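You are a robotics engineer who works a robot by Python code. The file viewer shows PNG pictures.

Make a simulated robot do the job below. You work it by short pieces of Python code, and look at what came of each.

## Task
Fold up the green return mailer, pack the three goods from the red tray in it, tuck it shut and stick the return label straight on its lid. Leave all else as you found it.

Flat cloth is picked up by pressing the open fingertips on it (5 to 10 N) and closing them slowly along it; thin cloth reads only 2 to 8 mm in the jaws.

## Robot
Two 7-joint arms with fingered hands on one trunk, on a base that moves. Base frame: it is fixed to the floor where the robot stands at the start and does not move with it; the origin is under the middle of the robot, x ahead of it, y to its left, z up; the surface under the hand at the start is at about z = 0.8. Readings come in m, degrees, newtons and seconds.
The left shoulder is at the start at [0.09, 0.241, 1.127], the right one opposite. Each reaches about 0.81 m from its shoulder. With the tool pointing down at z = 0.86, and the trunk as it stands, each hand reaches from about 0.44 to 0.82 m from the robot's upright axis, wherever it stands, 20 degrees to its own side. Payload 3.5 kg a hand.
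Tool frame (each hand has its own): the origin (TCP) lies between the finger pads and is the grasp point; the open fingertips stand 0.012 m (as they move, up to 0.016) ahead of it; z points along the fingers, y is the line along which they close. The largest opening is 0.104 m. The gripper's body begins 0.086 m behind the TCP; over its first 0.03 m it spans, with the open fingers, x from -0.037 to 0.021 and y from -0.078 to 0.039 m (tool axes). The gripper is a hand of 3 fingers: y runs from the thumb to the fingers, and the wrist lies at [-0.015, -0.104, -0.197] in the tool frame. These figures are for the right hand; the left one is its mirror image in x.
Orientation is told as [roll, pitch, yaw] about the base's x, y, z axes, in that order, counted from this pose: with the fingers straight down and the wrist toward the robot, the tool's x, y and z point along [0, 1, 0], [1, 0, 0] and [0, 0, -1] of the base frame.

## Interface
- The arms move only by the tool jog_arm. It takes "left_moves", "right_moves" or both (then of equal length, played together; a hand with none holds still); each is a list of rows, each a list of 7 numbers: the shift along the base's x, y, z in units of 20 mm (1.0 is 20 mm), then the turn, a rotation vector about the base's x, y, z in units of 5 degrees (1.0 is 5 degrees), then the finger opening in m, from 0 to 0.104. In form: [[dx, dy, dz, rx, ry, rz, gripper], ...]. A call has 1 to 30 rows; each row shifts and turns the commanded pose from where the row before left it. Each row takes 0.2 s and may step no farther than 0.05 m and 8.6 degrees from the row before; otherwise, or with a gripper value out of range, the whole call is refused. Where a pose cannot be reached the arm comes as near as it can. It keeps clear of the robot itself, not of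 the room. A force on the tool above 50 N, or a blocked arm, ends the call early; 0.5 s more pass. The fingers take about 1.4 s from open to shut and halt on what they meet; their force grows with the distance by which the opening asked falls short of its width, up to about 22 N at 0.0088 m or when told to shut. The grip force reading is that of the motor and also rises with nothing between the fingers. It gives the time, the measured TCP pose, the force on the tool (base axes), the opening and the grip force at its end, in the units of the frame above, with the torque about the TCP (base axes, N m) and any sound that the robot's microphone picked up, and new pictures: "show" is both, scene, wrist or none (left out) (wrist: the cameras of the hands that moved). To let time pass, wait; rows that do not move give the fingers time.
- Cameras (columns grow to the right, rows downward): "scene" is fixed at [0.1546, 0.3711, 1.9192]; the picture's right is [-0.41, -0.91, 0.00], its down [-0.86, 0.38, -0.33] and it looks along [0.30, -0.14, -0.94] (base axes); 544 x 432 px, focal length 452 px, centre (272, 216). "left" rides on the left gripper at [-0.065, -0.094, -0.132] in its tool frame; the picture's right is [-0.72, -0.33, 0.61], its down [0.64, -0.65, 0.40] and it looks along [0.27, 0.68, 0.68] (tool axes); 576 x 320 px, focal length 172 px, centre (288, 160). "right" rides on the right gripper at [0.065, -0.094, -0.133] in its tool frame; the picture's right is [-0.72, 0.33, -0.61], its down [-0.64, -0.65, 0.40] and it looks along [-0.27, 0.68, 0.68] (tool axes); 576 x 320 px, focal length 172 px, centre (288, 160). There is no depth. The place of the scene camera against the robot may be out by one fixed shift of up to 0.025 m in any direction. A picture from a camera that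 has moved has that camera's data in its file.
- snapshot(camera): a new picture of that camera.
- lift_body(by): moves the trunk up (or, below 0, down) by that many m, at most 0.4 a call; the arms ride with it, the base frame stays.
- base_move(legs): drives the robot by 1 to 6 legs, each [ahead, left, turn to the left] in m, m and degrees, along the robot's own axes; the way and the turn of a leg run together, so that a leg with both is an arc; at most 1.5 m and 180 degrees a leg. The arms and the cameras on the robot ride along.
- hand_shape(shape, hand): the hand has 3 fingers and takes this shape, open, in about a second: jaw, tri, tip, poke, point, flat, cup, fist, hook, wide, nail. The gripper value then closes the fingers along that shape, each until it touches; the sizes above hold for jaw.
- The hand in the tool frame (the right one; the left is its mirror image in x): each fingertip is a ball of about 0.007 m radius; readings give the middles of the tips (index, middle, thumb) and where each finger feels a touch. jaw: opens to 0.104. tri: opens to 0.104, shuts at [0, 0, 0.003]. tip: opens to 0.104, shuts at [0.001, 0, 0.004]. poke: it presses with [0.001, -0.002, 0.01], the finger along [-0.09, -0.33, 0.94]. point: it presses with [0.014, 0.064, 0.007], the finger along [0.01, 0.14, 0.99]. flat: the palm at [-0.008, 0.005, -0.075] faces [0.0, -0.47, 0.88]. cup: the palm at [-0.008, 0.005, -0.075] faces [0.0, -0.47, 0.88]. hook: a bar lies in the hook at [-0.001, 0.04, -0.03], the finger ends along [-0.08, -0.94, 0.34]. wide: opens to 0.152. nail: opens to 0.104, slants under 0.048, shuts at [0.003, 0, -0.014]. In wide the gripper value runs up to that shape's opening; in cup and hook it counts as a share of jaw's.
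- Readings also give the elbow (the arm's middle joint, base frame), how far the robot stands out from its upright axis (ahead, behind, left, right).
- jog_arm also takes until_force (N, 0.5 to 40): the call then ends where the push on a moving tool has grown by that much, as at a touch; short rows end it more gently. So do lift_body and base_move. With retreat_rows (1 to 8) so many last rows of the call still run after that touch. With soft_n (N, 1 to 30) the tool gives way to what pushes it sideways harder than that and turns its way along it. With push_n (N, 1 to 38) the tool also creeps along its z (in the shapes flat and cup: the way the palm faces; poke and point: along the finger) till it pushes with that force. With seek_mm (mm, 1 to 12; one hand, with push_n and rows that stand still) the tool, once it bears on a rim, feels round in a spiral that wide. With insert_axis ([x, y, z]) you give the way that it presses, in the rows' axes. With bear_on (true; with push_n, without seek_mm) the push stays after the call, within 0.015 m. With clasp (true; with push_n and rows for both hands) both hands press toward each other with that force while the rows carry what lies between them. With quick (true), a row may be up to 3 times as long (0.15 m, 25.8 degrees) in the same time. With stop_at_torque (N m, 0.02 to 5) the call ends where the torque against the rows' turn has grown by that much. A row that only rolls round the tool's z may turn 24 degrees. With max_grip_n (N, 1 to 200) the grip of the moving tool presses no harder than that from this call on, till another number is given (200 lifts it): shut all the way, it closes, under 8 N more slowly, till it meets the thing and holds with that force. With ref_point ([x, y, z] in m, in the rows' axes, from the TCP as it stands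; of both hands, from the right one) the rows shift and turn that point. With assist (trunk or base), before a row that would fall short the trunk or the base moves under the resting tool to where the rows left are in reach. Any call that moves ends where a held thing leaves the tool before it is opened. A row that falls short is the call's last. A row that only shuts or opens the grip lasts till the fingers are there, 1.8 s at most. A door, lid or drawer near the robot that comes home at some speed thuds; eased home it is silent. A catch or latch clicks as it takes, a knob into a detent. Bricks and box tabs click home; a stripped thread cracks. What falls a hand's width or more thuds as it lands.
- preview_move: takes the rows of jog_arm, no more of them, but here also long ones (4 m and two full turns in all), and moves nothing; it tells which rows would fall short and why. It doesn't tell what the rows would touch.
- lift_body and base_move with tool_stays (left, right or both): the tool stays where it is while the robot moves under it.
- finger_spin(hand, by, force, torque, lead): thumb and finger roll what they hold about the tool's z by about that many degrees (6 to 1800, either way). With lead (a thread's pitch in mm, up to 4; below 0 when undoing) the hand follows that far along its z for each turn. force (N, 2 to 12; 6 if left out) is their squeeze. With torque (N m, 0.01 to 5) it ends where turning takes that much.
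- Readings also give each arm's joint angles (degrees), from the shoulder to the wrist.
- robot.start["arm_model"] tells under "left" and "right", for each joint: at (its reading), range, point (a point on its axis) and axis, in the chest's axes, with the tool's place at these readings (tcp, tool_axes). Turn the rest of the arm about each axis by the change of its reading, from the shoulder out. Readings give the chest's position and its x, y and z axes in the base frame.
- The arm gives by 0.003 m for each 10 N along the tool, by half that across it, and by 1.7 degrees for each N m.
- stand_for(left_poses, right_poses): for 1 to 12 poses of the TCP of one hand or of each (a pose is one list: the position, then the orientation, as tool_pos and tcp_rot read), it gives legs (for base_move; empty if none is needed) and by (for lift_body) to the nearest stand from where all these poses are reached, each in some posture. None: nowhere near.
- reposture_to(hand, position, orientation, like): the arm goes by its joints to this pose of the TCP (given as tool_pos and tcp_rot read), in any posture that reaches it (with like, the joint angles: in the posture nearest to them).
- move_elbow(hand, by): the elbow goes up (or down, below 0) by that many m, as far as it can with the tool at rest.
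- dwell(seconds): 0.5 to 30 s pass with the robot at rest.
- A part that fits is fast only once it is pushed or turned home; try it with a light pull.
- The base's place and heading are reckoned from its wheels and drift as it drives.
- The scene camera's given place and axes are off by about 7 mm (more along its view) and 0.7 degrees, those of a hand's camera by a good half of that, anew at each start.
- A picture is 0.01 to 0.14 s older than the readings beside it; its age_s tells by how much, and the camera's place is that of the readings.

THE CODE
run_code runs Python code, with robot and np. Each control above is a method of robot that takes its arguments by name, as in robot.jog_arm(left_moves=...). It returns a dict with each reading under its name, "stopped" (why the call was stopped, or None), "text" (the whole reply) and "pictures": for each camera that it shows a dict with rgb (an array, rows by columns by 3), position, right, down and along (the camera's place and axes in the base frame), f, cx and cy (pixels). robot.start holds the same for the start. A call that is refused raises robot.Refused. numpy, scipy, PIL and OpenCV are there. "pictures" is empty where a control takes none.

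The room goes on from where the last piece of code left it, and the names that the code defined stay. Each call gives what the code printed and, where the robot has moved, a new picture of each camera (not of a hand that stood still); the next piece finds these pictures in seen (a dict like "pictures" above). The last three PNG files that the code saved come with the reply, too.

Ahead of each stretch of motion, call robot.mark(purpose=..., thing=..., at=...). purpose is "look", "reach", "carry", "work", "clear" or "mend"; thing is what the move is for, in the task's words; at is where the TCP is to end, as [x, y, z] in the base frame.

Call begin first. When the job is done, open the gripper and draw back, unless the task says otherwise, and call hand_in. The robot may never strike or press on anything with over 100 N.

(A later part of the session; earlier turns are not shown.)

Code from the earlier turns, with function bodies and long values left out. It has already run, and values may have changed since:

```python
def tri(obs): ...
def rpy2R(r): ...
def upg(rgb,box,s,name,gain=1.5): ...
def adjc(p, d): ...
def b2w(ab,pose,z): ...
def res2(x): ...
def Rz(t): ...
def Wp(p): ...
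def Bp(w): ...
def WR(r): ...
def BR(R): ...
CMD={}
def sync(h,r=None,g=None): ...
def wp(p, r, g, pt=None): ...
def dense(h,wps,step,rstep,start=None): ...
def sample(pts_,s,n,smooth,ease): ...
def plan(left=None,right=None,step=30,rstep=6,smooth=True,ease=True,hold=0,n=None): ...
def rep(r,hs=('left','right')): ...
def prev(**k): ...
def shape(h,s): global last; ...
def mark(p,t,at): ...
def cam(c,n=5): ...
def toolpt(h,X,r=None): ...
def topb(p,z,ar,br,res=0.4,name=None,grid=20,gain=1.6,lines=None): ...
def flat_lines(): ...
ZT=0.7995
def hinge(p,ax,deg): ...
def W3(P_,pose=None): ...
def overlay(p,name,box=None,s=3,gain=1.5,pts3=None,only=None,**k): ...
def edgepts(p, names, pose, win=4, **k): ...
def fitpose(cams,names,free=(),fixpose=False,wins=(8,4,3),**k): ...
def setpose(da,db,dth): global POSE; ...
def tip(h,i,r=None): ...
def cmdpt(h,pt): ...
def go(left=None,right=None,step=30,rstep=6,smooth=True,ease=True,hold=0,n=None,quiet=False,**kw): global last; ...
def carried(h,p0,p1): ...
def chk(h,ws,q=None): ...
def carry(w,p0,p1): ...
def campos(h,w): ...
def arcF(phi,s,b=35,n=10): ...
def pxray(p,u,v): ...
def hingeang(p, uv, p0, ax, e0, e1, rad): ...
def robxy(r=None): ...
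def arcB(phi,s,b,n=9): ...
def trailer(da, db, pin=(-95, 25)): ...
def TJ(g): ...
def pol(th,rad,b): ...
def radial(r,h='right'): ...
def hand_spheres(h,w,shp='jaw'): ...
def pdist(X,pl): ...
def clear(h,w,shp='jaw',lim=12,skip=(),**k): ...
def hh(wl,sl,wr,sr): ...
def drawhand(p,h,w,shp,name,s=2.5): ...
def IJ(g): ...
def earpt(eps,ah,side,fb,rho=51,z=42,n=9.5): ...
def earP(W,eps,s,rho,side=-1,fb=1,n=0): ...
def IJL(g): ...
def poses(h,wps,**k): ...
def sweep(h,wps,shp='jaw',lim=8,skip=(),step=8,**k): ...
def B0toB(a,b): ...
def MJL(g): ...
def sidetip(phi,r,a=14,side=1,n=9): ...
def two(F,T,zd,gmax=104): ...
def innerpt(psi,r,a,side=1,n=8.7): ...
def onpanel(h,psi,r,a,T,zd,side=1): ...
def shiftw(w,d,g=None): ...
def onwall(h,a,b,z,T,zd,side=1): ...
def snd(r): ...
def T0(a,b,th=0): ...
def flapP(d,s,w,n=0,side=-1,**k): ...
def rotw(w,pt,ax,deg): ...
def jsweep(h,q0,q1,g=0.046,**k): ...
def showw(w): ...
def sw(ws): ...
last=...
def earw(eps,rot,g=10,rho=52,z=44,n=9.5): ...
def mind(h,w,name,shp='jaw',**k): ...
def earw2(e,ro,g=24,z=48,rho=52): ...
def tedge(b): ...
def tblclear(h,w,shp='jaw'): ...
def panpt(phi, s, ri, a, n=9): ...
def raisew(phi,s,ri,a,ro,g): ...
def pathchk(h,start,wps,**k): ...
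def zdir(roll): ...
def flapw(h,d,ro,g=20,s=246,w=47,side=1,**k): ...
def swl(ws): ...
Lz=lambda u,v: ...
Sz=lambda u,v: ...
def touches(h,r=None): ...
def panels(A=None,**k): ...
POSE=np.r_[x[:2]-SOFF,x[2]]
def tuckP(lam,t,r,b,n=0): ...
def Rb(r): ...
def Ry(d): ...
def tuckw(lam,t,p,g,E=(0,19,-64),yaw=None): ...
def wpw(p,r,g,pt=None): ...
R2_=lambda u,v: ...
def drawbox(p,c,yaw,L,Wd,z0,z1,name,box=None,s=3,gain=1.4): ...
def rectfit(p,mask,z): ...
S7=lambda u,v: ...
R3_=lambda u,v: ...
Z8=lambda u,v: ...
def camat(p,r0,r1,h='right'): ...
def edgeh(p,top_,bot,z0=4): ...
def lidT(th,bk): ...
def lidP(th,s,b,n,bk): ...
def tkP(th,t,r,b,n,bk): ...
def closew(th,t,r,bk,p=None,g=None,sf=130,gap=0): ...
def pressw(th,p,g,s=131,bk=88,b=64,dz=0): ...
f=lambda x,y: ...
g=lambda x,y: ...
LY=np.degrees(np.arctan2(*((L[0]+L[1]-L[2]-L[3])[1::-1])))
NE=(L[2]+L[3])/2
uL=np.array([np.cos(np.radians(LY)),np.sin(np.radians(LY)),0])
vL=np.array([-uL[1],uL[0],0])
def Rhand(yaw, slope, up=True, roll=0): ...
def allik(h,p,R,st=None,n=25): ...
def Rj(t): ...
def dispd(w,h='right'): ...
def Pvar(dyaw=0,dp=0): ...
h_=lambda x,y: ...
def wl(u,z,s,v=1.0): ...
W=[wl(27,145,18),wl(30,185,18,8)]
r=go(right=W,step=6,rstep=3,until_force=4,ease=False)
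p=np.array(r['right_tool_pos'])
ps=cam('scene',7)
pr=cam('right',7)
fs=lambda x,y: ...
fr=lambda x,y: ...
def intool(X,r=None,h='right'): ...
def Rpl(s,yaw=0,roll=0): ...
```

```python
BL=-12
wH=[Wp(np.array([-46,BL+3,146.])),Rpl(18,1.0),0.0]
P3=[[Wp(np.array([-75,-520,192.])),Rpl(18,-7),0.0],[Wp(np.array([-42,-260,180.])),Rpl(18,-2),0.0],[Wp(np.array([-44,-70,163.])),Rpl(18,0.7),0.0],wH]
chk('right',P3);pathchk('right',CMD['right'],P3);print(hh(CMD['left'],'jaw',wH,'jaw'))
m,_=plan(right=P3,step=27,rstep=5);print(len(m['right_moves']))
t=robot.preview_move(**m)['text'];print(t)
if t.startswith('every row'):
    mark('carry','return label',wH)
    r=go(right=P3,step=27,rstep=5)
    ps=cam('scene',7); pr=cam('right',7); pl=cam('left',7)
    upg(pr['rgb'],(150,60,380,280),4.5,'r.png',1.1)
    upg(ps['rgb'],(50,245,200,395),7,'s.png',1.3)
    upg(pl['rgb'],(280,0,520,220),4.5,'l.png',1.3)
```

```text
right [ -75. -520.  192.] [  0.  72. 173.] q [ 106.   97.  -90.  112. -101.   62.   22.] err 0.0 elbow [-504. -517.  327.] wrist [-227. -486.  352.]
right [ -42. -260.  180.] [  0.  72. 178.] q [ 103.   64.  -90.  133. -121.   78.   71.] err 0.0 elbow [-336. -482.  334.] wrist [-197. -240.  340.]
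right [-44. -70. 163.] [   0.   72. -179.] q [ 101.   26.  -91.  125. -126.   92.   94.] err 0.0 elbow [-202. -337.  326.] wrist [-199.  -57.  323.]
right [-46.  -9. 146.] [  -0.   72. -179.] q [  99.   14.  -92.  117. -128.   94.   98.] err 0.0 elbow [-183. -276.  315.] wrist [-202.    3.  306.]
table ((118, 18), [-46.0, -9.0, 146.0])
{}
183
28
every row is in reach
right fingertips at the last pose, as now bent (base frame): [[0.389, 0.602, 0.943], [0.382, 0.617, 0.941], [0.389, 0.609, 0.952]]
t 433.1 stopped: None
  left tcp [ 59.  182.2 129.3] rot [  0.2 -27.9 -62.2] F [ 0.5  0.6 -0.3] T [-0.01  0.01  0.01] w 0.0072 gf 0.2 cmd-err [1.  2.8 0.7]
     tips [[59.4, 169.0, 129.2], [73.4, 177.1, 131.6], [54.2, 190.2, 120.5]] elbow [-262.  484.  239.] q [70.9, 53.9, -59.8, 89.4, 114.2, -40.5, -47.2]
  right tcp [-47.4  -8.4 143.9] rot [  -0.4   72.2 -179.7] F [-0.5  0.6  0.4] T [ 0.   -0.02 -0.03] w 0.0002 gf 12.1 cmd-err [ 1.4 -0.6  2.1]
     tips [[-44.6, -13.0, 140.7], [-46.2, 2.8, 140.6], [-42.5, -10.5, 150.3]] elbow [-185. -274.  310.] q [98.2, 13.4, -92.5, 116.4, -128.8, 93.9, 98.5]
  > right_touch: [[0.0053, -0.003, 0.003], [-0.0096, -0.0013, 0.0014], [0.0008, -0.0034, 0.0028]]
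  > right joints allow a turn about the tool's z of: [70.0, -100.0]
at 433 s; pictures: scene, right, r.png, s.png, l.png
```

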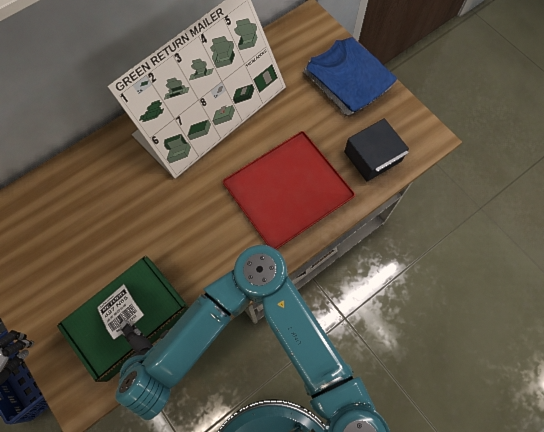

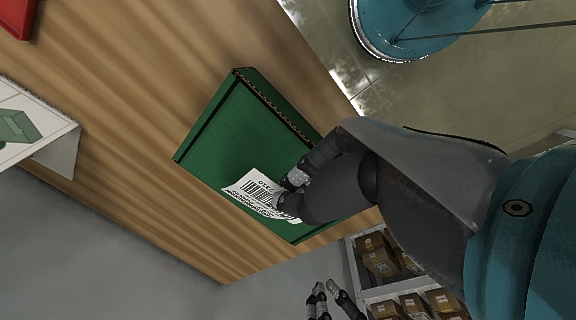

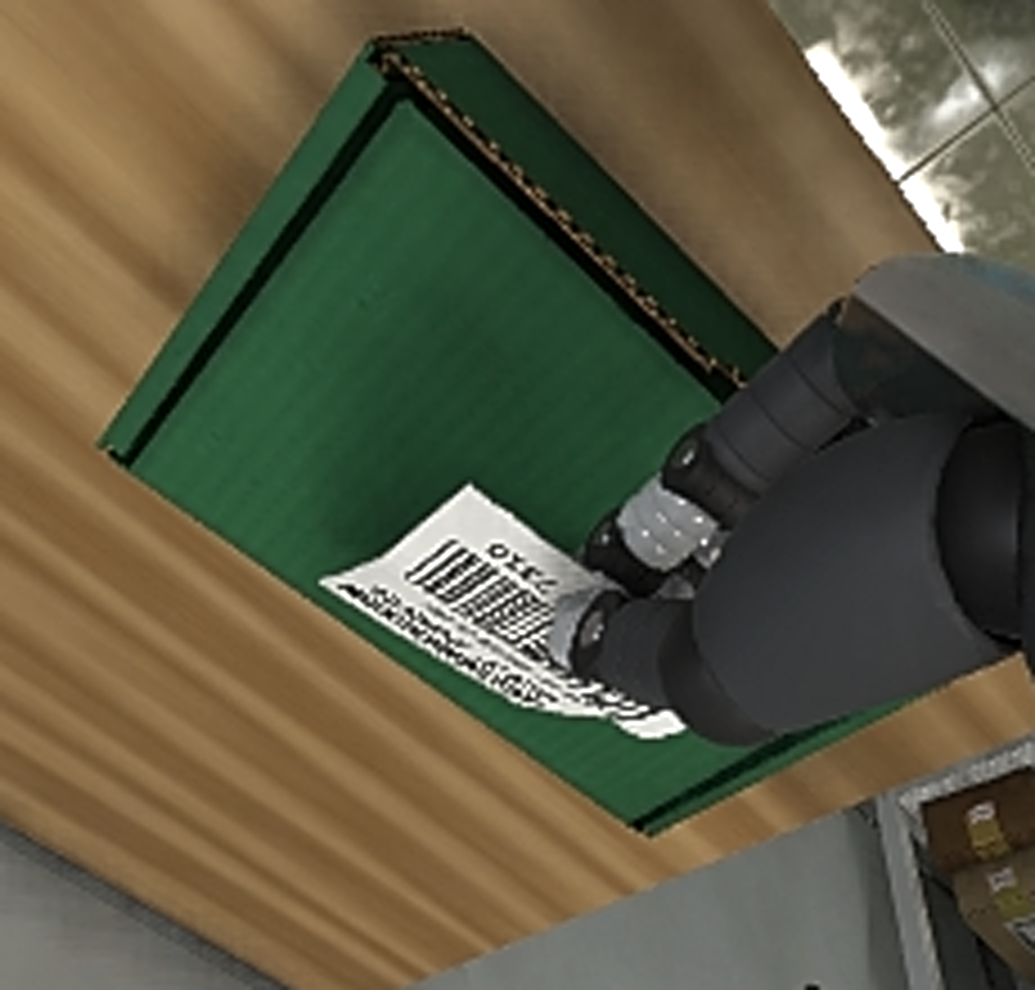

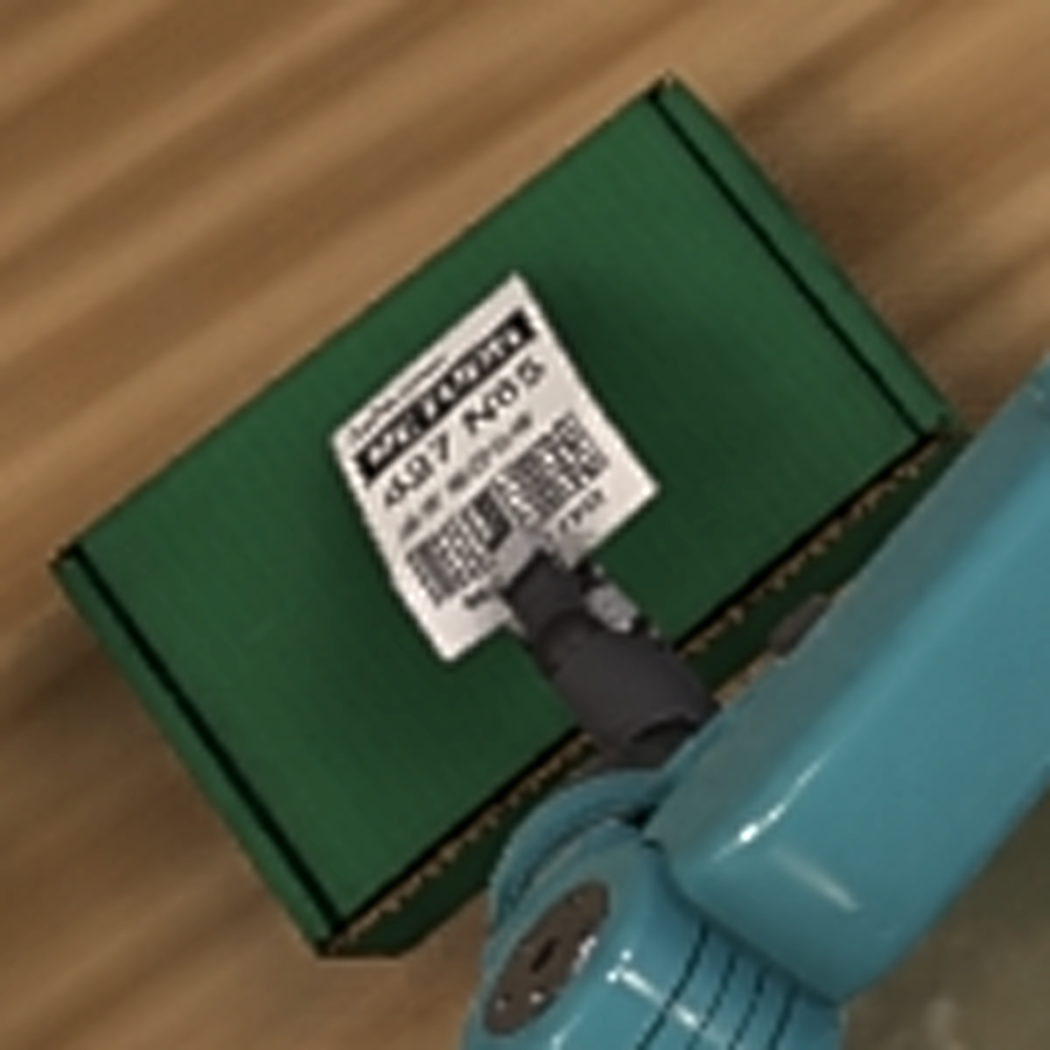

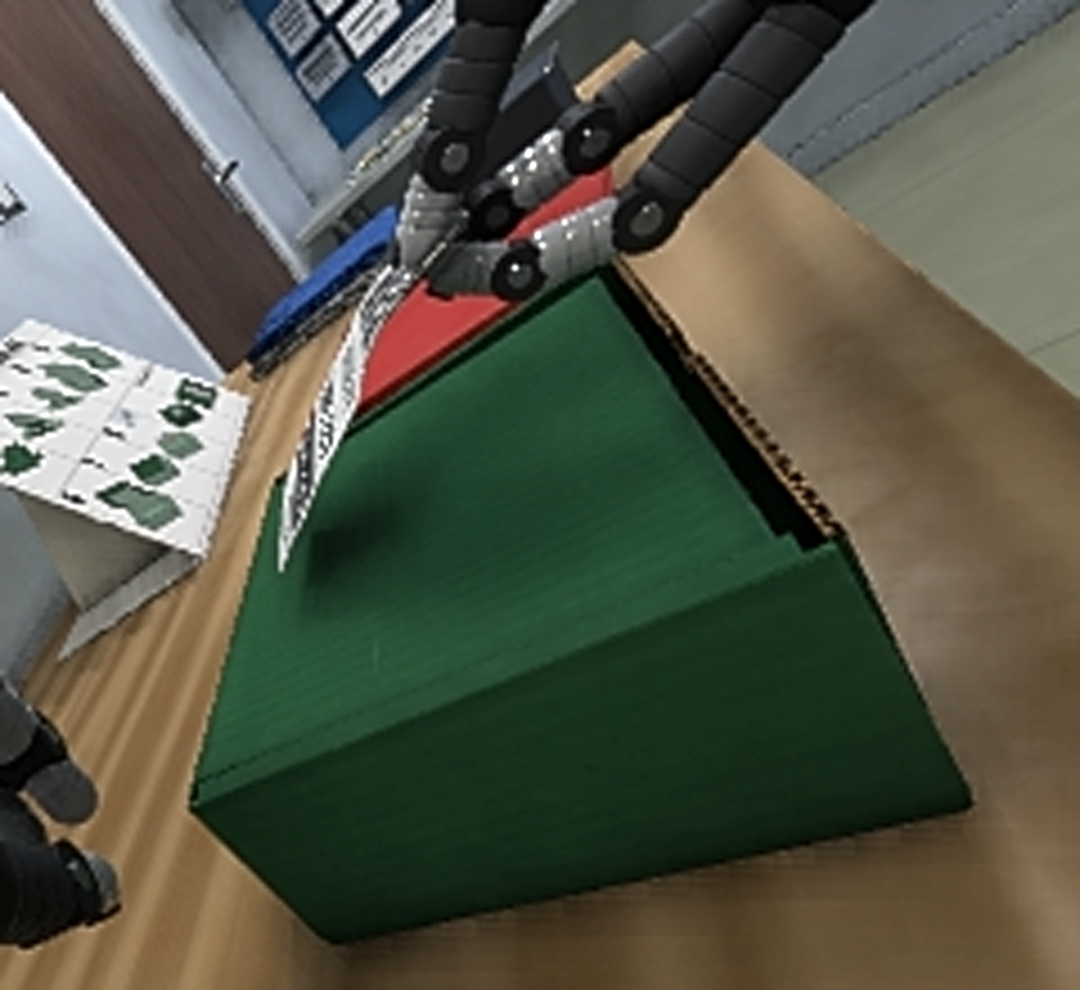

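```python
fs=lambda x,y:(50+x/7,245+y/7); fl=lambda x,y:(280+x/4.5,y/4.5)
C={}
for nm,obs in [('fr',[(ps,*fs(516,271)),(pr,*fr(319,582))]),('nr',[(ps,*fs(660,489)),(pr,*fr(471,484))]),('fl',[(ps,*fs(329,437)),(pl,*fl(281,572))]),('nl',[(ps,*fs(448,663)),(pr,*fr(688,730))]),
   ('lid fr',[(ps,*fs(918,440)),(pr,*fr(405,100))]),('lid br',[(ps,*fs(648,98)),(pr,*fr(132,467))]),('lid bl',[(ps,*fs(80,547)),(pr,*fr(632,820))])]:
    X,e=tri(obs);C[nm]=Bp(X);print(nm,np.round(Bp(X),1),e,np.round(intool(X),1))
ang=lambda d:round(np.degrees(np.arctan2(d[1],d[0])),1)
print('far edge',ang(C['fl']-C['fr'])-90,'near edge',ang(C['nl']-C['nr'])-90,'left',ang(C['fl']-C['nl']),'right',ang(C['fr']-C['nr']),'widths',np.linalg.norm(C['fl']-C['fr']),np.linalg.norm(C['nl']-C['nr']))
print('lid',ang(C['lid bl']-C['lid br'])-90,ang(C['lid br']-C['lid fr']))
for s,z in [(18,115),(18,108),(22,108),(25,105),(18,104),(30,104)]:
    for g_ in (0,0.016):
        w=[Wp(np.array([-42,-10,z*1.0])),Rpl(s),g_];print(s,z,g_,clear('right',w,lim=20))
```

```text
fr [ 57.  -46.2  87.4] [array([-0.6,  0.5]), array([-0.9, -0.7])] [ 39.1  21.9 116.2]
nr [-46.5 -46.9 138. ] [array([-0.7,  0.7]), array([-1.9, -1.2])] [38.5  5.5  2.1]
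fl [44.9 25.4 97.5] [array([1.2, 0.8]), array([-1.9,  0.6])] [-32.6  15.9 102.4]
nl [-49.   22.9 155.6] [array([ 0.2, -1.7]), array([ 3.5, -0. ])] [-31.3 -10.7  -4.8]
lid fr [ -67.5 -112.9   59.5] [array([0.4, 0.2]), array([-0.4,  1. ])] [104.4  86.7   5.3]
lid br [  83.4 -112.5   70.2] [array([-0.4,  0.1]), array([-0.3, -0.5])] [105.9  30.4 145.8]
lid bl [ 79.  112.7  73.4] [array([-0.2,  0.9]), array([-1.1, -0. ])] [-119.4   28.3  143.4]
far edge 9.599999999999994 near edge 2.0999999999999943 left 1.5 right 0.4 widths 73.27515614424583 72.03807569910343
lid 1.0999999999999943 0.1
18 115 0 {'F': (9, 18), 'lid': (11, 18), 'tuck': (11, 18)}
18 115 0.016 {'F': (3, 18), 'lid': (6, 20), 'tuck': (6, 20)}
18 108 0 {'F': (2, 18), 'lid': (5, 20), 'tuck': (5, 20)}
18 108 0.016 {'F': (-4, 18), 'lid': (-1, 20), 'tuck': (-1, 20)}
22 108 0 {'F': (5, 18), 'lid': (7, 20), 'tuck': (7, 20)}
22 108 0.016 {'F': (0, 18), 'lid': (2, 20), 'tuck': (2, 20)}
25 105 0 {'F': (4, 18), 'lid': (6, 20), 'tuck': (6, 20)}
25 105 0.016 {'F': (-1, 18), 'lid': (1, 21), 'tuck': (1, 20)}
18 104 0 {'F': (-2, 18), 'lid': (1, 20), 'tuck': (1, 20)}
18 104 0.016 {'F': (-7, 18), 'lid': (-5, 20), 'tuck': (-5, 20)}
30 104 0 {'F': (6, 18), 'lid': (7, 20), 'tuck': (7, 20)}
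30 104 0.016 {'F': (2, 20), 'lid': (2, 21), 'tuck': (2, 21)}
at 433 s; pictures: none, as the robot has not moved
```

```python
wA=[Wp(np.array([-36,BL+3,137.])),Rpl(19,0.7),0.0]; wB=[Wp(np.array([-36,BL+3,121.])),Rpl(20,0.7),0.0]
mark('carry','return label',wB)
r=go(right=[wA,wB],step=5,rstep=2)
ps=cam('scene',7); pr=cam('right',7); pl=cam('left',7)
upg(pr['rgb'],(150,60,380,280),4.5,'r.png',1.1)
topb(ps,79,(-110,110),(-150,150),0.25,'b.png',grid=20,gain=1.3)
upg(pl['rgb'],(280,0,520,220),4.5,'l.png',1.3)
```

```text
t 434.6 stopped: None
  left tcp [ 58.9 182.3 129.1] rot [  0.2 -27.9 -62.2] F [-0.1 -0.5  0.1] T [-0.03  0.01  0.  ] w 0.0072 gf 0.0 cmd-err [1.1 2.7 0.9]
     tips [[59.4, 169.1, 129.0], [73.3, 177.2, 131.4], [54.2, 190.3, 120.3]] elbow [-262.  484.  239.] q [70.9, 53.9, -59.8, 89.4, 114.2, -40.5, -47.2]
  right tcp [-36.5  -9.4 120.5] rot [  -0.2   70.5 -179.9] F [ 0.1  0.5 -0.1] T [-0.02 -0.    0.02] w 0.0002 gf 12.1 cmd-err [0.5 0.4 0.5]
     tips [[-33.9, -15.8, 117.2], [-35.5, 1.9, 117.1], [-30.9, -9.7, 127.0]] elbow [-183. -276.  302.] q [96.0, 13.4, -93.8, 112.9, -129.8, 91.3, 96.8]
  > right_touch: [[0.0054, -0.0038, 0.0032], [-0.0087, -0.0015, 0.0021], [0.0007, -0.0029, 0.0031]]
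  > right joints allow a turn about the tool's z of: [70.0, -100.0]
at 435 s; pictures: scene, right, r.png, b.png, l.png
```

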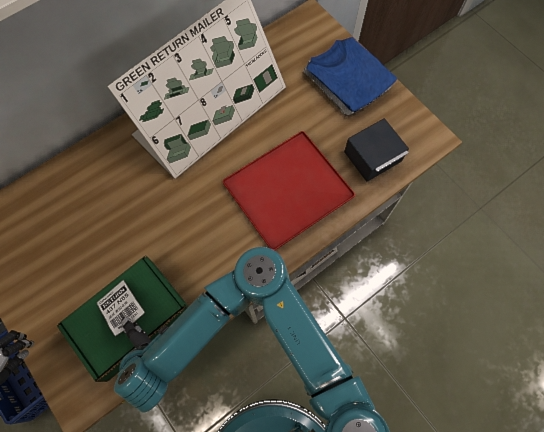

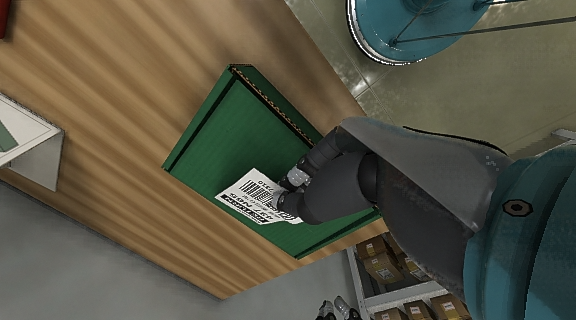

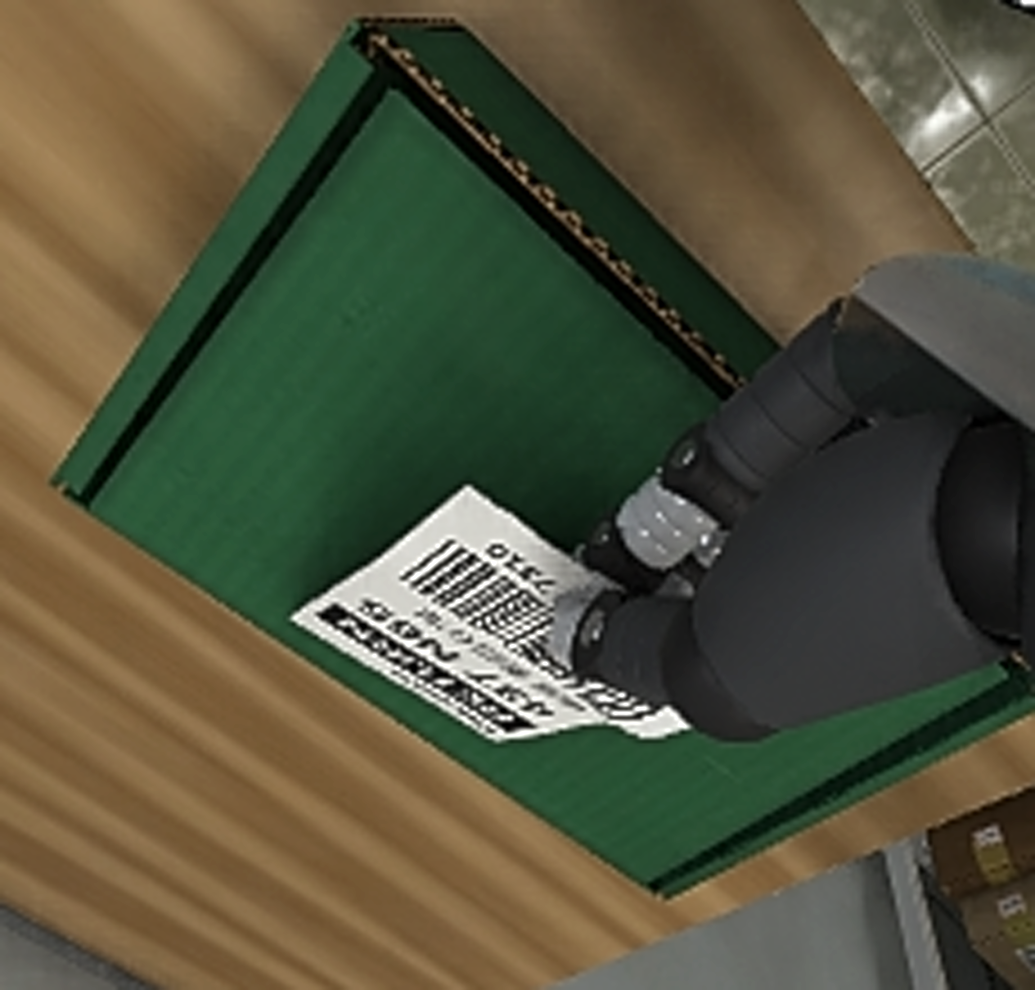

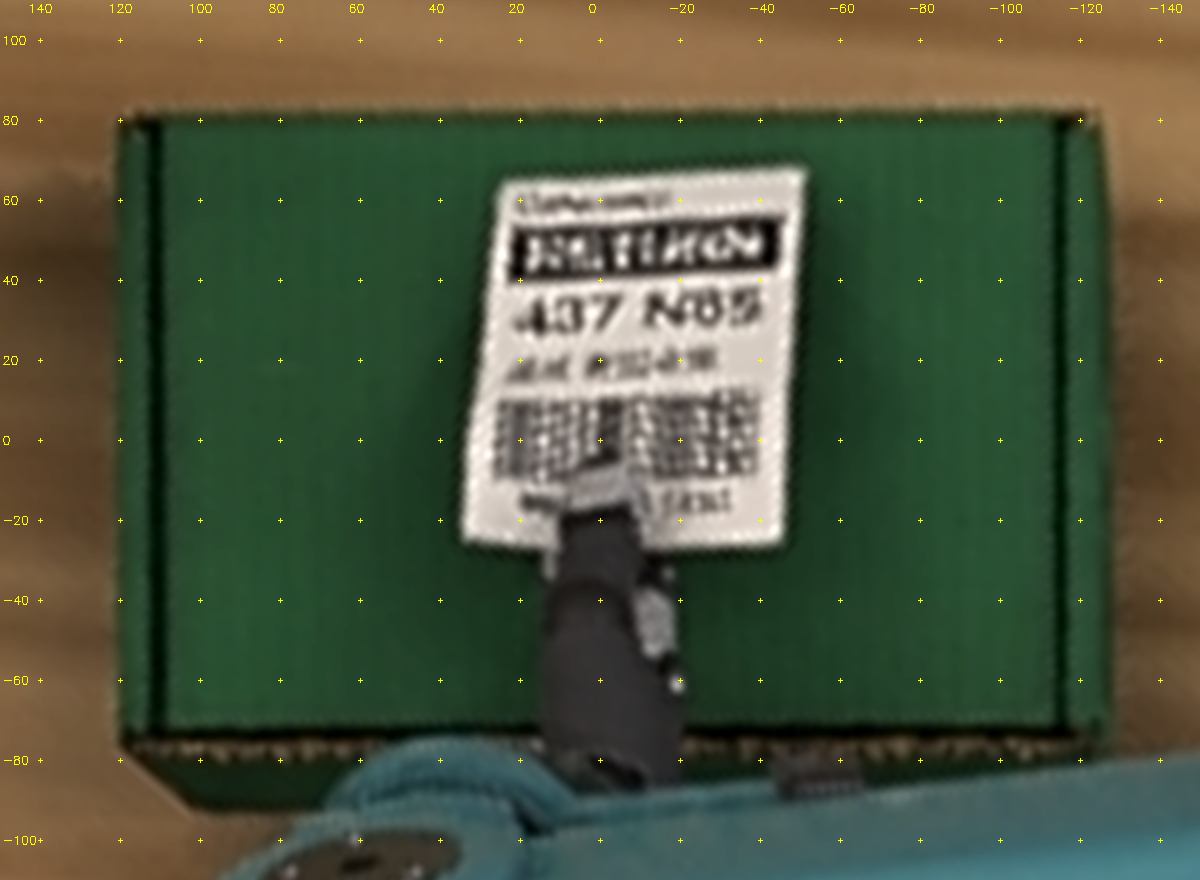

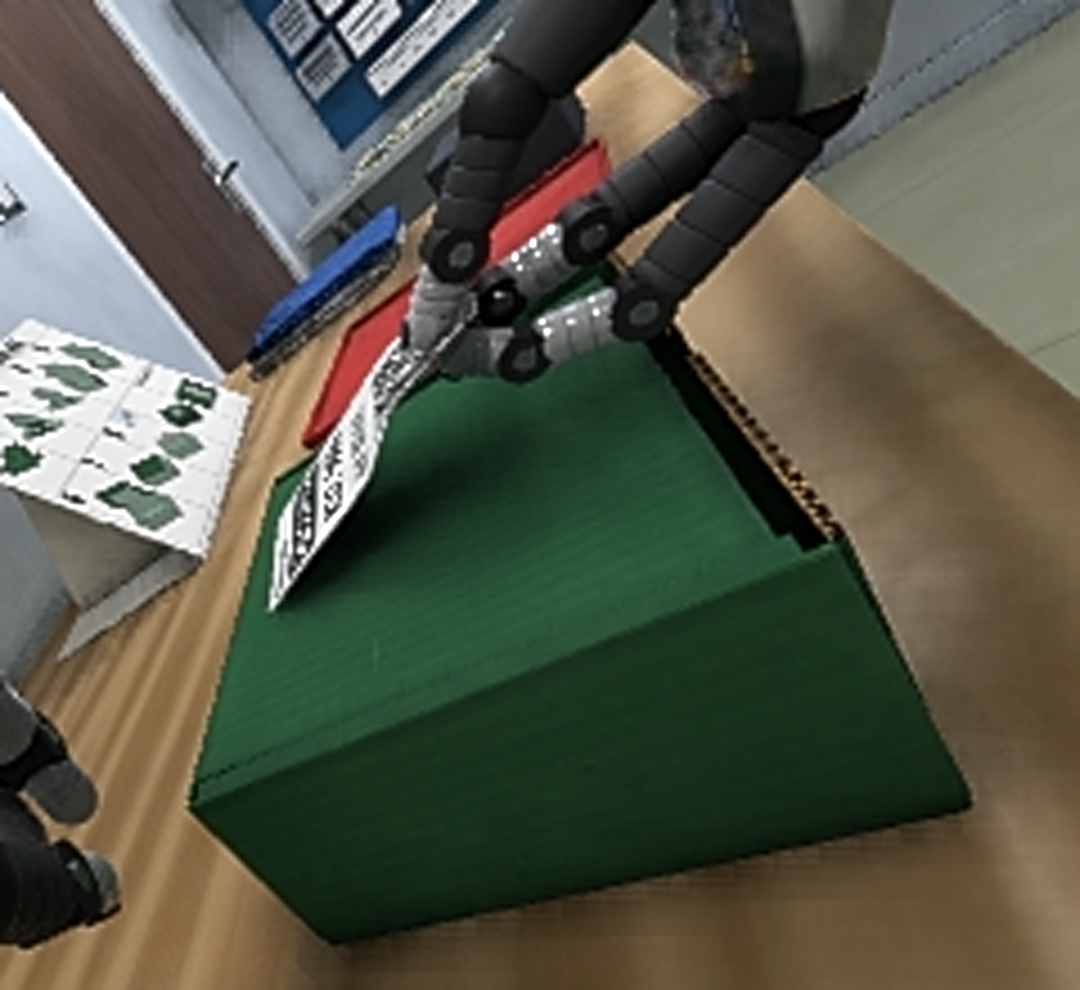

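```python
for yaw in (-90,-75,-60):
    Ws=[wp([56,90,125],[0,-14,(yaw-62)/2],6),wp([54,5,112],[0,-2,yaw],6),wp([54,-13,89],[0,0,yaw],6),wp([-40,-13,89],[0,0,yaw],6)]
    chk('left',Ws)
    wC=[Wp(np.array([-39.5,BL+3,113.])),Rpl(21,0.7),0.0]; wS=[Wp(np.array([-95,BL+3,58.])),Rpl(14,0.7),0.010]
    print(hh(Ws[2],'jaw',wC,'jaw'),hh(Ws[3],'jaw',wS,'jaw'),clear('right',wS,lim=30),clear('right',[wC[0],wC[1],0.012],lim=30))
chk('right',[wC,shiftw(wC,[-60,0,0]),wS])
```

```text
left [ 56.  90. 125.] [  0. -14. -76.] q [ 88.  36. -76.  78. 111. -53. -43.] err 0.0 elbow [-188.  407.  278.] wrist [ 35. 238. 291.]
left [ 54.   5. 112.] [  0.  -2. -90.] q [ 96.  13. -84.  55. 113. -65. -52.] err 0.0 elbow [-150.  290.  304.] wrist [ 69. 116. 305.]
left [ 54. -13.  89.] [  0.   0. -90.] q [ 95.   9. -85.  50. 111. -64. -53.] err 0.0 elbow [-150.  265.  296.] wrist [ 69.  91. 286.]
left [-40. -13.  89.] [  0.   0. -90.] q [ 96.  22. -90.  86. 102. -54. -28.] err 0.0 elbow [-158.  337.  300.] wrist [-25.  91. 286.]
69 32 {'F': (-1, 43), 'lid': (11, 43), 'tuck': (9, 43), 'table': (24, 18)} {'F': (4, 18), 'lid': (7, 20), 'tuck': (7, 20)}
left [ 56.  90. 125.] [ -0. -14. -68.] q [ 87.  39. -75.  84. 101. -48. -30.] err 0.0 elbow [-195.  418.  274.] wrist [ 15. 234. 291.]
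left [ 54.   5. 112.] [ -0.  -2. -75.] q [ 95.  19. -84.  68. 101. -56. -28.] err 0.0 elbow [-154.  318.  301.] wrist [ 40. 116. 305.]
left [ 54. -13.  89.] [  0.   0. -75.] q [ 94.  14. -86.  63.  99. -56. -28.] err 0.0 elbow [-152.  294.  293.] wrist [ 42.  92. 286.]
left [-40. -13.  89.] [  0.   0. -75.] q [ 94.  25. -89.  94.  85. -52.  -3.] err 0.0 elbow [-162.  349.  295.] wrist [-52.  92. 286.]
63 33 {'F': (-1, 43), 'lid': (11, 43), 'tuck': (9, 43), 'table': (24, 18)} {'F': (4, 18), 'lid': (7, 20), 'tuck': (7, 20)}
left [ 56.  90. 125.] [  0. -14. -61.] q [ 86.  40. -75.  90.  90. -45. -14.] err 0.0 elbow [-200.  425.  272.] wrist [ -3. 228. 291.]
left [ 54.   5. 112.] [  0.  -2. -60.] q [ 94.  21. -82.  77.  83. -54.  -2.] err 0.0 elbow [-158.  331.  293.] wrist [ 11. 109. 305.]
left [ 54. -13.  89.] [  0.   0. -60.] q [ 92.  17. -84.  73.  82. -54.  -2.] err 0.0 elbow [-154.  308.  286.] wrist [ 15.  85. 286.]
left [-40. -13.  89.] [  0.   0. -60.] q [ 92.  25. -86. 100.  69. -57.  22.] err 0.0 elbow [-165.  351.  283.] wrist [-79.  85. 286.]
45 30 {'F': (-1, 43), 'lid': (11, 43), 'tuck': (9, 43), 'table': (24, 18)} {'F': (4, 18), 'lid': (7, 20), 'tuck': (7, 20)}
right [-39.  -9. 113.] [   0.   69. -179.] q [  96.   14.  -94.  113. -129.   91.   96.] err 0.0 elbow [-184. -275.  297.] wrist [-186.    4.  281.]
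right [-99.  -9. 113.] [   0.   69. -179.] q [  95.   12.  -94.  124. -129.   98.  106.] err 0.0 elbow [-184. -268.  291.] wrist [-246.    4.  281.]
right [-95.  -9.  58.] [   0.   76. -179.] q [  89.   11. -106.  122. -146.   96.  111.] err 0.0 elbow [-189. -261.  257.] wrist [-261.    4.  207.]
at 435 s; pictures: none, as the robot has not moved
```

```python
wC=[Wp(np.array([-37,BL+3,113.])),Rpl(21,0.9),0.0]
LW=[wp([57,90,126],[0,-14,-76],6),wp([55,8,118],[0,-2,-89],5),wp([55,-12,101],[0,0,-90],5)]
pathchk('left',CMD['left'],LW)
wPin=wp([55,-12,82],[0,0,-90],5)
mark('reach','return label',wPin)
r=go(left=LW,right=[wC],step=20,rstep=4)
ps=cam('scene',7)
topb(ps,79,(-110,110),(-150,150),0.25,'b0.png',grid=20,gain=1.3)
if not r['stopped']:
    mark('work','return label',wPin)
    r=go(left=[wPin],step=3,ease=False,until_force=3.5)
    print(touches('left'))
ps=cam('scene',7); pr=cam('right',7); pl=cam('left',7)
upg(pr['rgb'],(150,60,380,320),4,'r.png',1.1)
upg(pl['rgb'],(220,60,460,300),4.5,'l.png',1.3)
```

```text
table ((89, 32), [55.0, -12.0, 101.0])
{}
t 437.3 stopped: None
  left tcp [ 55.3 -15.1 100.5] rot [  0.3   0.2 -90. ] F [-0.   0.2 -0.5] T [ 0.01  0.01 -0.02] w 0.0045 gf 0.0 cmd-err [-0.3  3.1  0.5]
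     tips [[49.3, -25.4, 95.3], [66.0, -24.5, 96.3], [55.2, -4.3, 97.5]] elbow [-152.  260.  288.] q [91.9, 7.4, -75.1, 49.3, 101.6, -69.2, -50.7]
  right tcp [-37.6  -9.2 113.2] rot [  -0.6   69.2 -180. ] F [ 0.6 -0.3  0. ] T [ 0.01 -0.   -0.02] w 0.0002 gf 11.8 cmd-err [ 0.6  0.2 -0.2]
     tips [[-34.9, -15.7, 109.8], [-36.6, 2.0, 109.8], [-31.7, -9.6, 119.5]] elbow [-185. -276.  300.] q [96.2, 13.6, -94.6, 112.8, -128.9, 90.0, 96.7]
  > right_touch: [[0.0047, -0.0031, 0.0026], [-0.0093, -0.0023, 0.0021], [0.0, -0.0031, 0.0031]]
  > left joints allow a turn about the tool's z of: [10.0, -150.0]
  > right joints allow a turn about the tool's z of: [70.0, -100.0]
t 438.9 stopped: stopped in row 5 (left hand): the force on the tool changed by as much as was asked; the commanded pose now lies on the row's line, as far along as the tool got
  left tcp [ 56.1 -15.   92.6] rot [  0.3   0.2 -90. ] F [-0.9  0.5 -0.1] T [-0.02 -0.02 -0.01] w 0.0055 gf 0.0 cmd-err [-1.1  3.  -0. ]
     tips [[50.2, -24.2, 89.2], [66.9, -24.4, 88.4], [56.1, -4.2, 89.6]] elbow [-151.  260.  282.] q [91.0, 7.3, -74.9, 49.0, 101.1, -68.7, -51.3]
  right tcp [-37.1  -9.4 113. ] rot [  -0.6   69.3 -180. ] F [ 1.  -0.1  0.3] T [0.02 0.   0.01] w 0.0002 gf 11.8 cmd-err [0.1 0.4 0. ]
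     tips [[-34.4, -15.9, 109.6], [-36.1, 1.8, 109.6], [-30.7, -11.2, 119.4]] elbow [-185. -276.  300.] q [96.1, 13.7, -94.6, 112.7, -128.9, 89.9, 96.7]
  > left_touch: [-, -, [-0.0046, -0.0141, 0.0126]]
  > right_touch: [[0.0061, -0.0018, 0.0038], [-0.0097, -0.0015, 0.0019], [0.0011, -0.0031, 0.0031]]
  > left joints allow a turn about the tool's z of: [10.0, -150.0]
  > stopped in row 5 (left hand): the force on the tool changed by as much as was asked; the commanded pose now lies on the row's line, as far along as the tool got
[None, None, array([51.6, -0.9, 80. ])]
at 439 s; pictures: scene, right, left, b0.png, r.png, l.png
```

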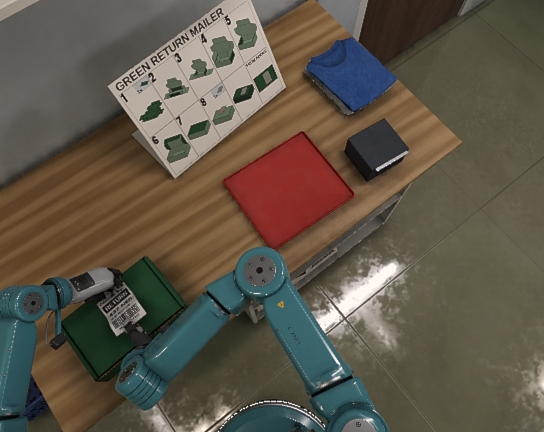

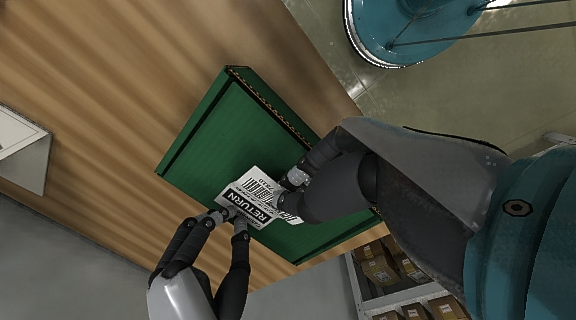

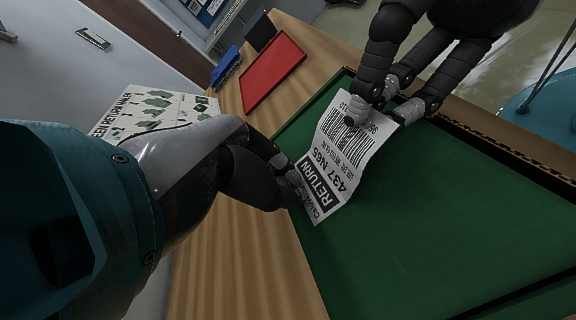

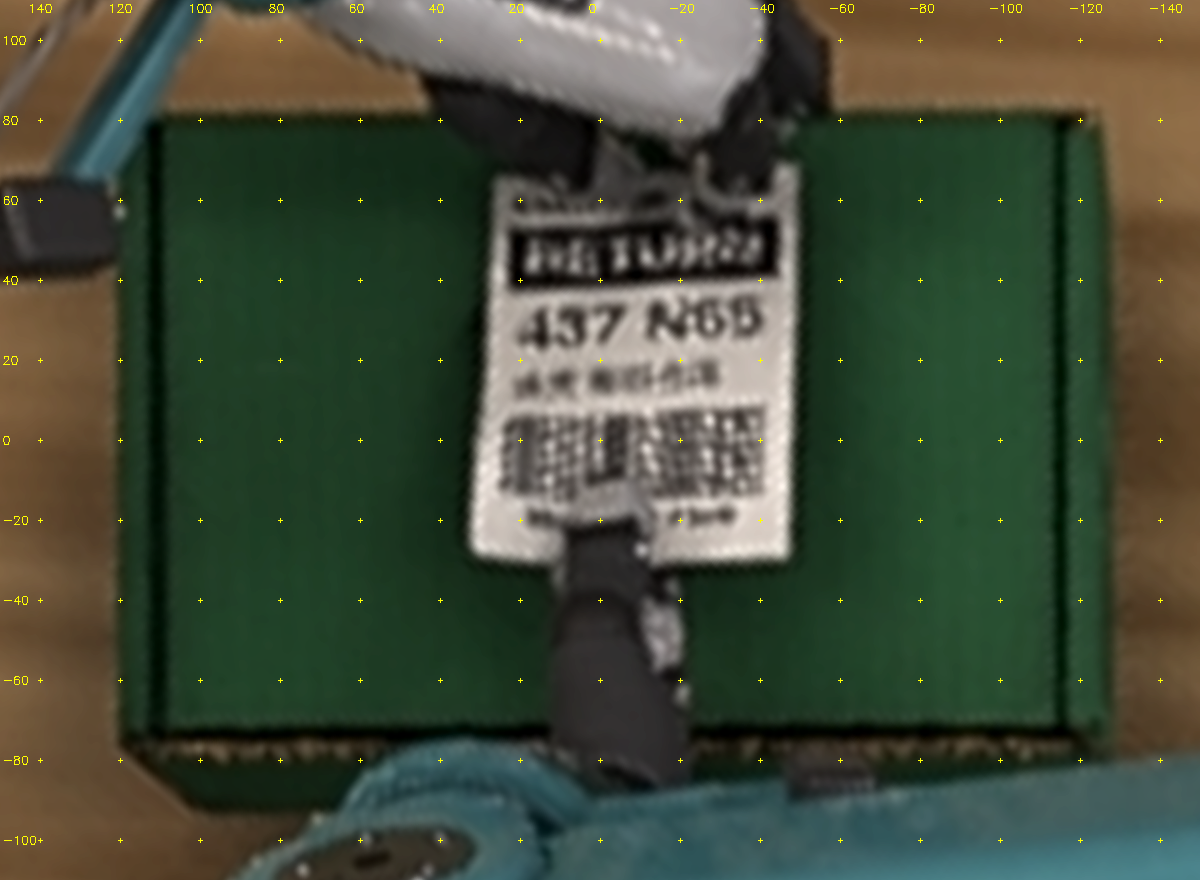

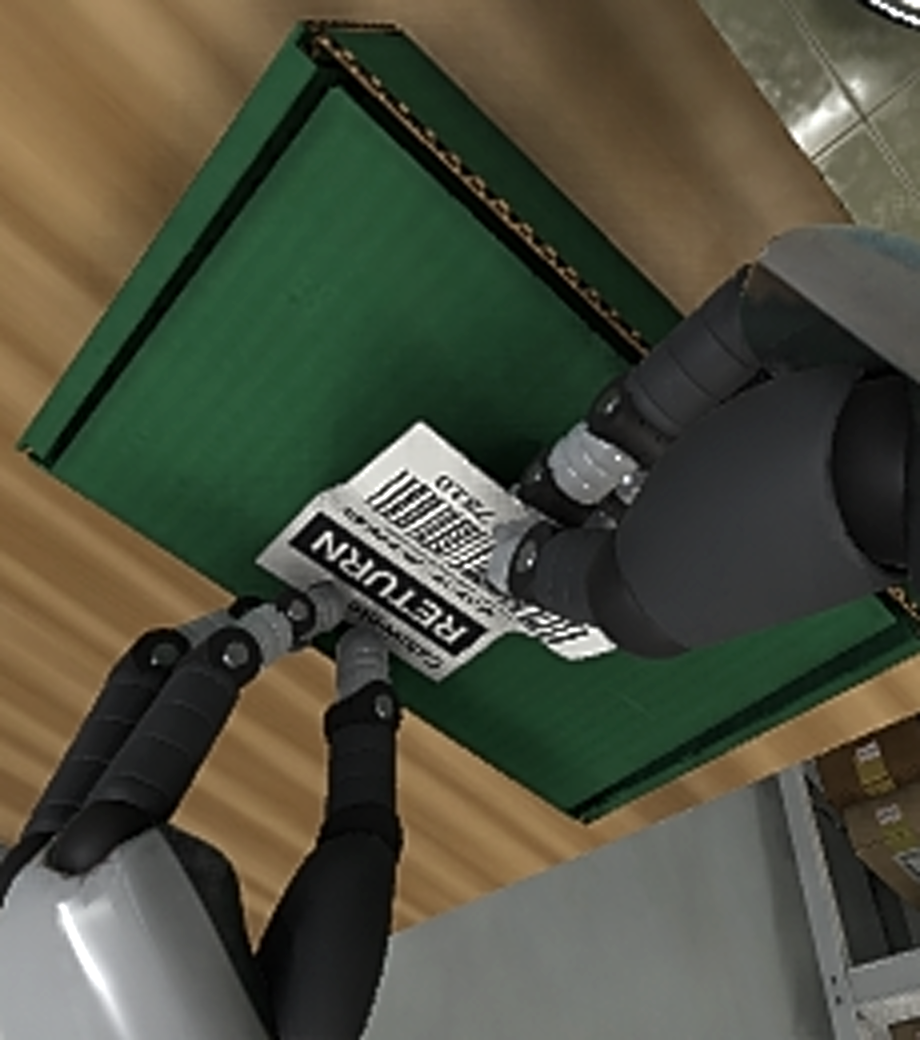

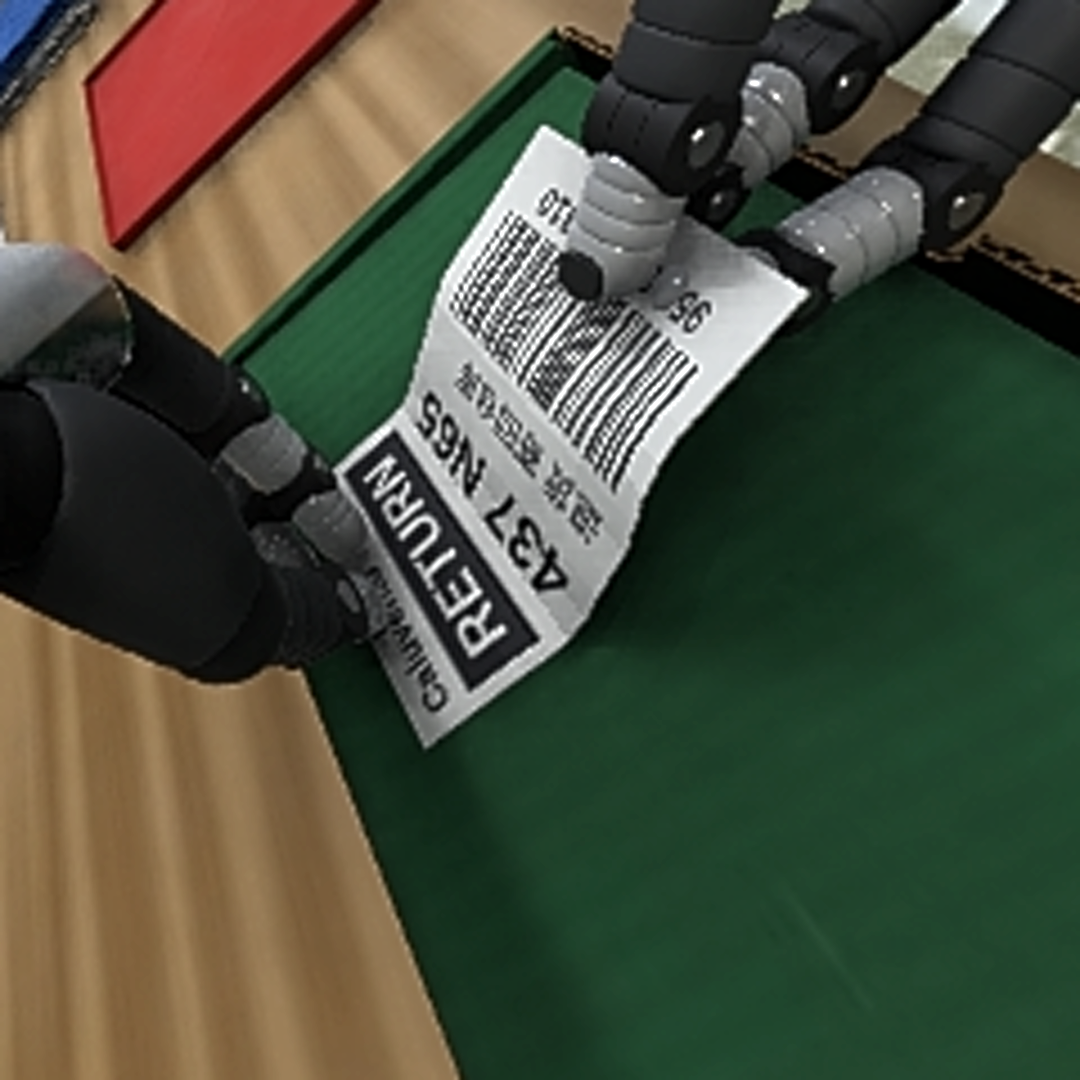

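```python
lp=shiftw(CMD['left'],[0,0,-1.6])
r=go(left=[lp],n=1,quiet=True)
RW=[[Wp(np.array([-38,BL+3,115.])),Rpl(21,0.9),0.012],[Wp(np.array([-62,BL+3,118.])),Rpl(20,0.9),0.014],[Wp(np.array([-100,BL+3,116.])),Rpl(18,0.5),0.012],[Wp(np.array([-110,BL+3,88.])),Rpl(16,0),0.010],[Wp(np.array([-106,BL+3,62.])),Rpl(14,0),0.010],[Wp(np.array([-95,BL+3,56.])),Rpl(14,0),0.010]]
pathchk('right',CMD['right'],RW[:-1]);chk('right',RW)
print(robot.preview_move(**plan(right=RW,step=12)[0])['text'])
mark('clear','return label',RW[2])
r=go(right=RW[:1],n=2,hold=1,quiet=True)
r=go(right=RW[1:3],step=12)
ps=cam('scene',7); pr=cam('right',7); pl=cam('left',7)
topb(ps,79,(-110,110),(-150,150),0.25,'b.png',grid=20,gain=1.3)
upg(pl['rgb'],(220,60,460,300),4.5,'l.png',1.3)
```

```text
table ((28, 18), [-106.0, -9.0, 62.0])
{'F': (7, 18, [-38.0, -9.0, 115.0]), 'lid': (9, 18, [-38.0, -9.0, 115.0]), 'tuck': (9, 18, [-38.0, -9.0, 115.0])}
right [-38.  -9. 115.] [   0.   69. -179.] q [  97.   14.  -94.  113. -128.   90.   96.] err 0.0 elbow [-184. -275.  301.] wrist [-185.    4.  283.]
right [-62.  -9. 118.] [   0.   70. -179.] q [  97.   13.  -95.  118. -129.   93.  101.] err 0.0 elbow [-183. -274.  301.] wrist [-212.    4.  284.]
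right [-100.   -9.  116.] [  -0.   72. -179.] q [  95.   12.  -96.  125. -132.   99.  109.] err 0.0 elbow [-182. -265.  294.] wrist [-255.    5.  276.]
right [-110.   -9.   88.] [  0.  74. 180.] q [  92.   10. -101.  126. -139.  100.  113.] err 0.0 elbow [-184. -258.  276.] wrist [-271.    6.  243.]
right [-106.   -9.   62.] [  0.  76. 180.] q [  90.   10. -106.  124. -145.   98.  114.] err 0.0 elbow [-187. -256.  261.] wrist [-272.    6.  211.]
right [-95.  -9.  56.] [  0.  76. 180.] q [  90.   10. -107.  122. -146.   96.  113.] err 0.0 elbow [-187. -258.  260.] wrist [-261.    6.  205.]
every row is in reach
right fingertips at the last pose, as now bent (base frame): [[0.343, 0.588, 0.852], [0.336, 0.603, 0.852], [0.343, 0.593, 0.862]]
t 442.3 stopped: None
  left tcp [ 56.4 -14.5  91.1] rot [  0.3   0.2 -90. ] F [ 1.  -0.4  0.1] T [-0.02 -0.    0.  ] w 0.0058 gf 0.1 cmd-err [-1.4  2.5 -0.1]
     tips [[49.6, -24.8, 87.5], [67.1, -23.9, 86.9], [56.0, -3.5, 88.4]] elbow [-151.  260.  282.] q [90.8, 7.3, -74.9, 48.9, 101.0, -68.6, -51.6]
  right tcp [-100.6  -10.4  114.6] rot [ -1.3  72.2 178.9] F [0.9 0.  0.2] T [-0.    0.03  0.03] w 0.0136 gf 0.0 cmd-err [0.6 1.4 1.4]
     tips [[-100.7, -16.4, 99.5], [-101.7, 0.4, 102.4], [-92.5, -10.4, 127.1]] elbow [-186. -264.  293.] q [94.6, 11.7, -96.3, 125.6, -132.9, 99.6, 108.9]
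  > right_touch: [-, [-0.0183, 0.0471, -0.0281], -]
  > right joints allow a turn about the tool's z of: [50.0, -80.0]
at 442 s; pictures: scene, right, b.png, l.png
```

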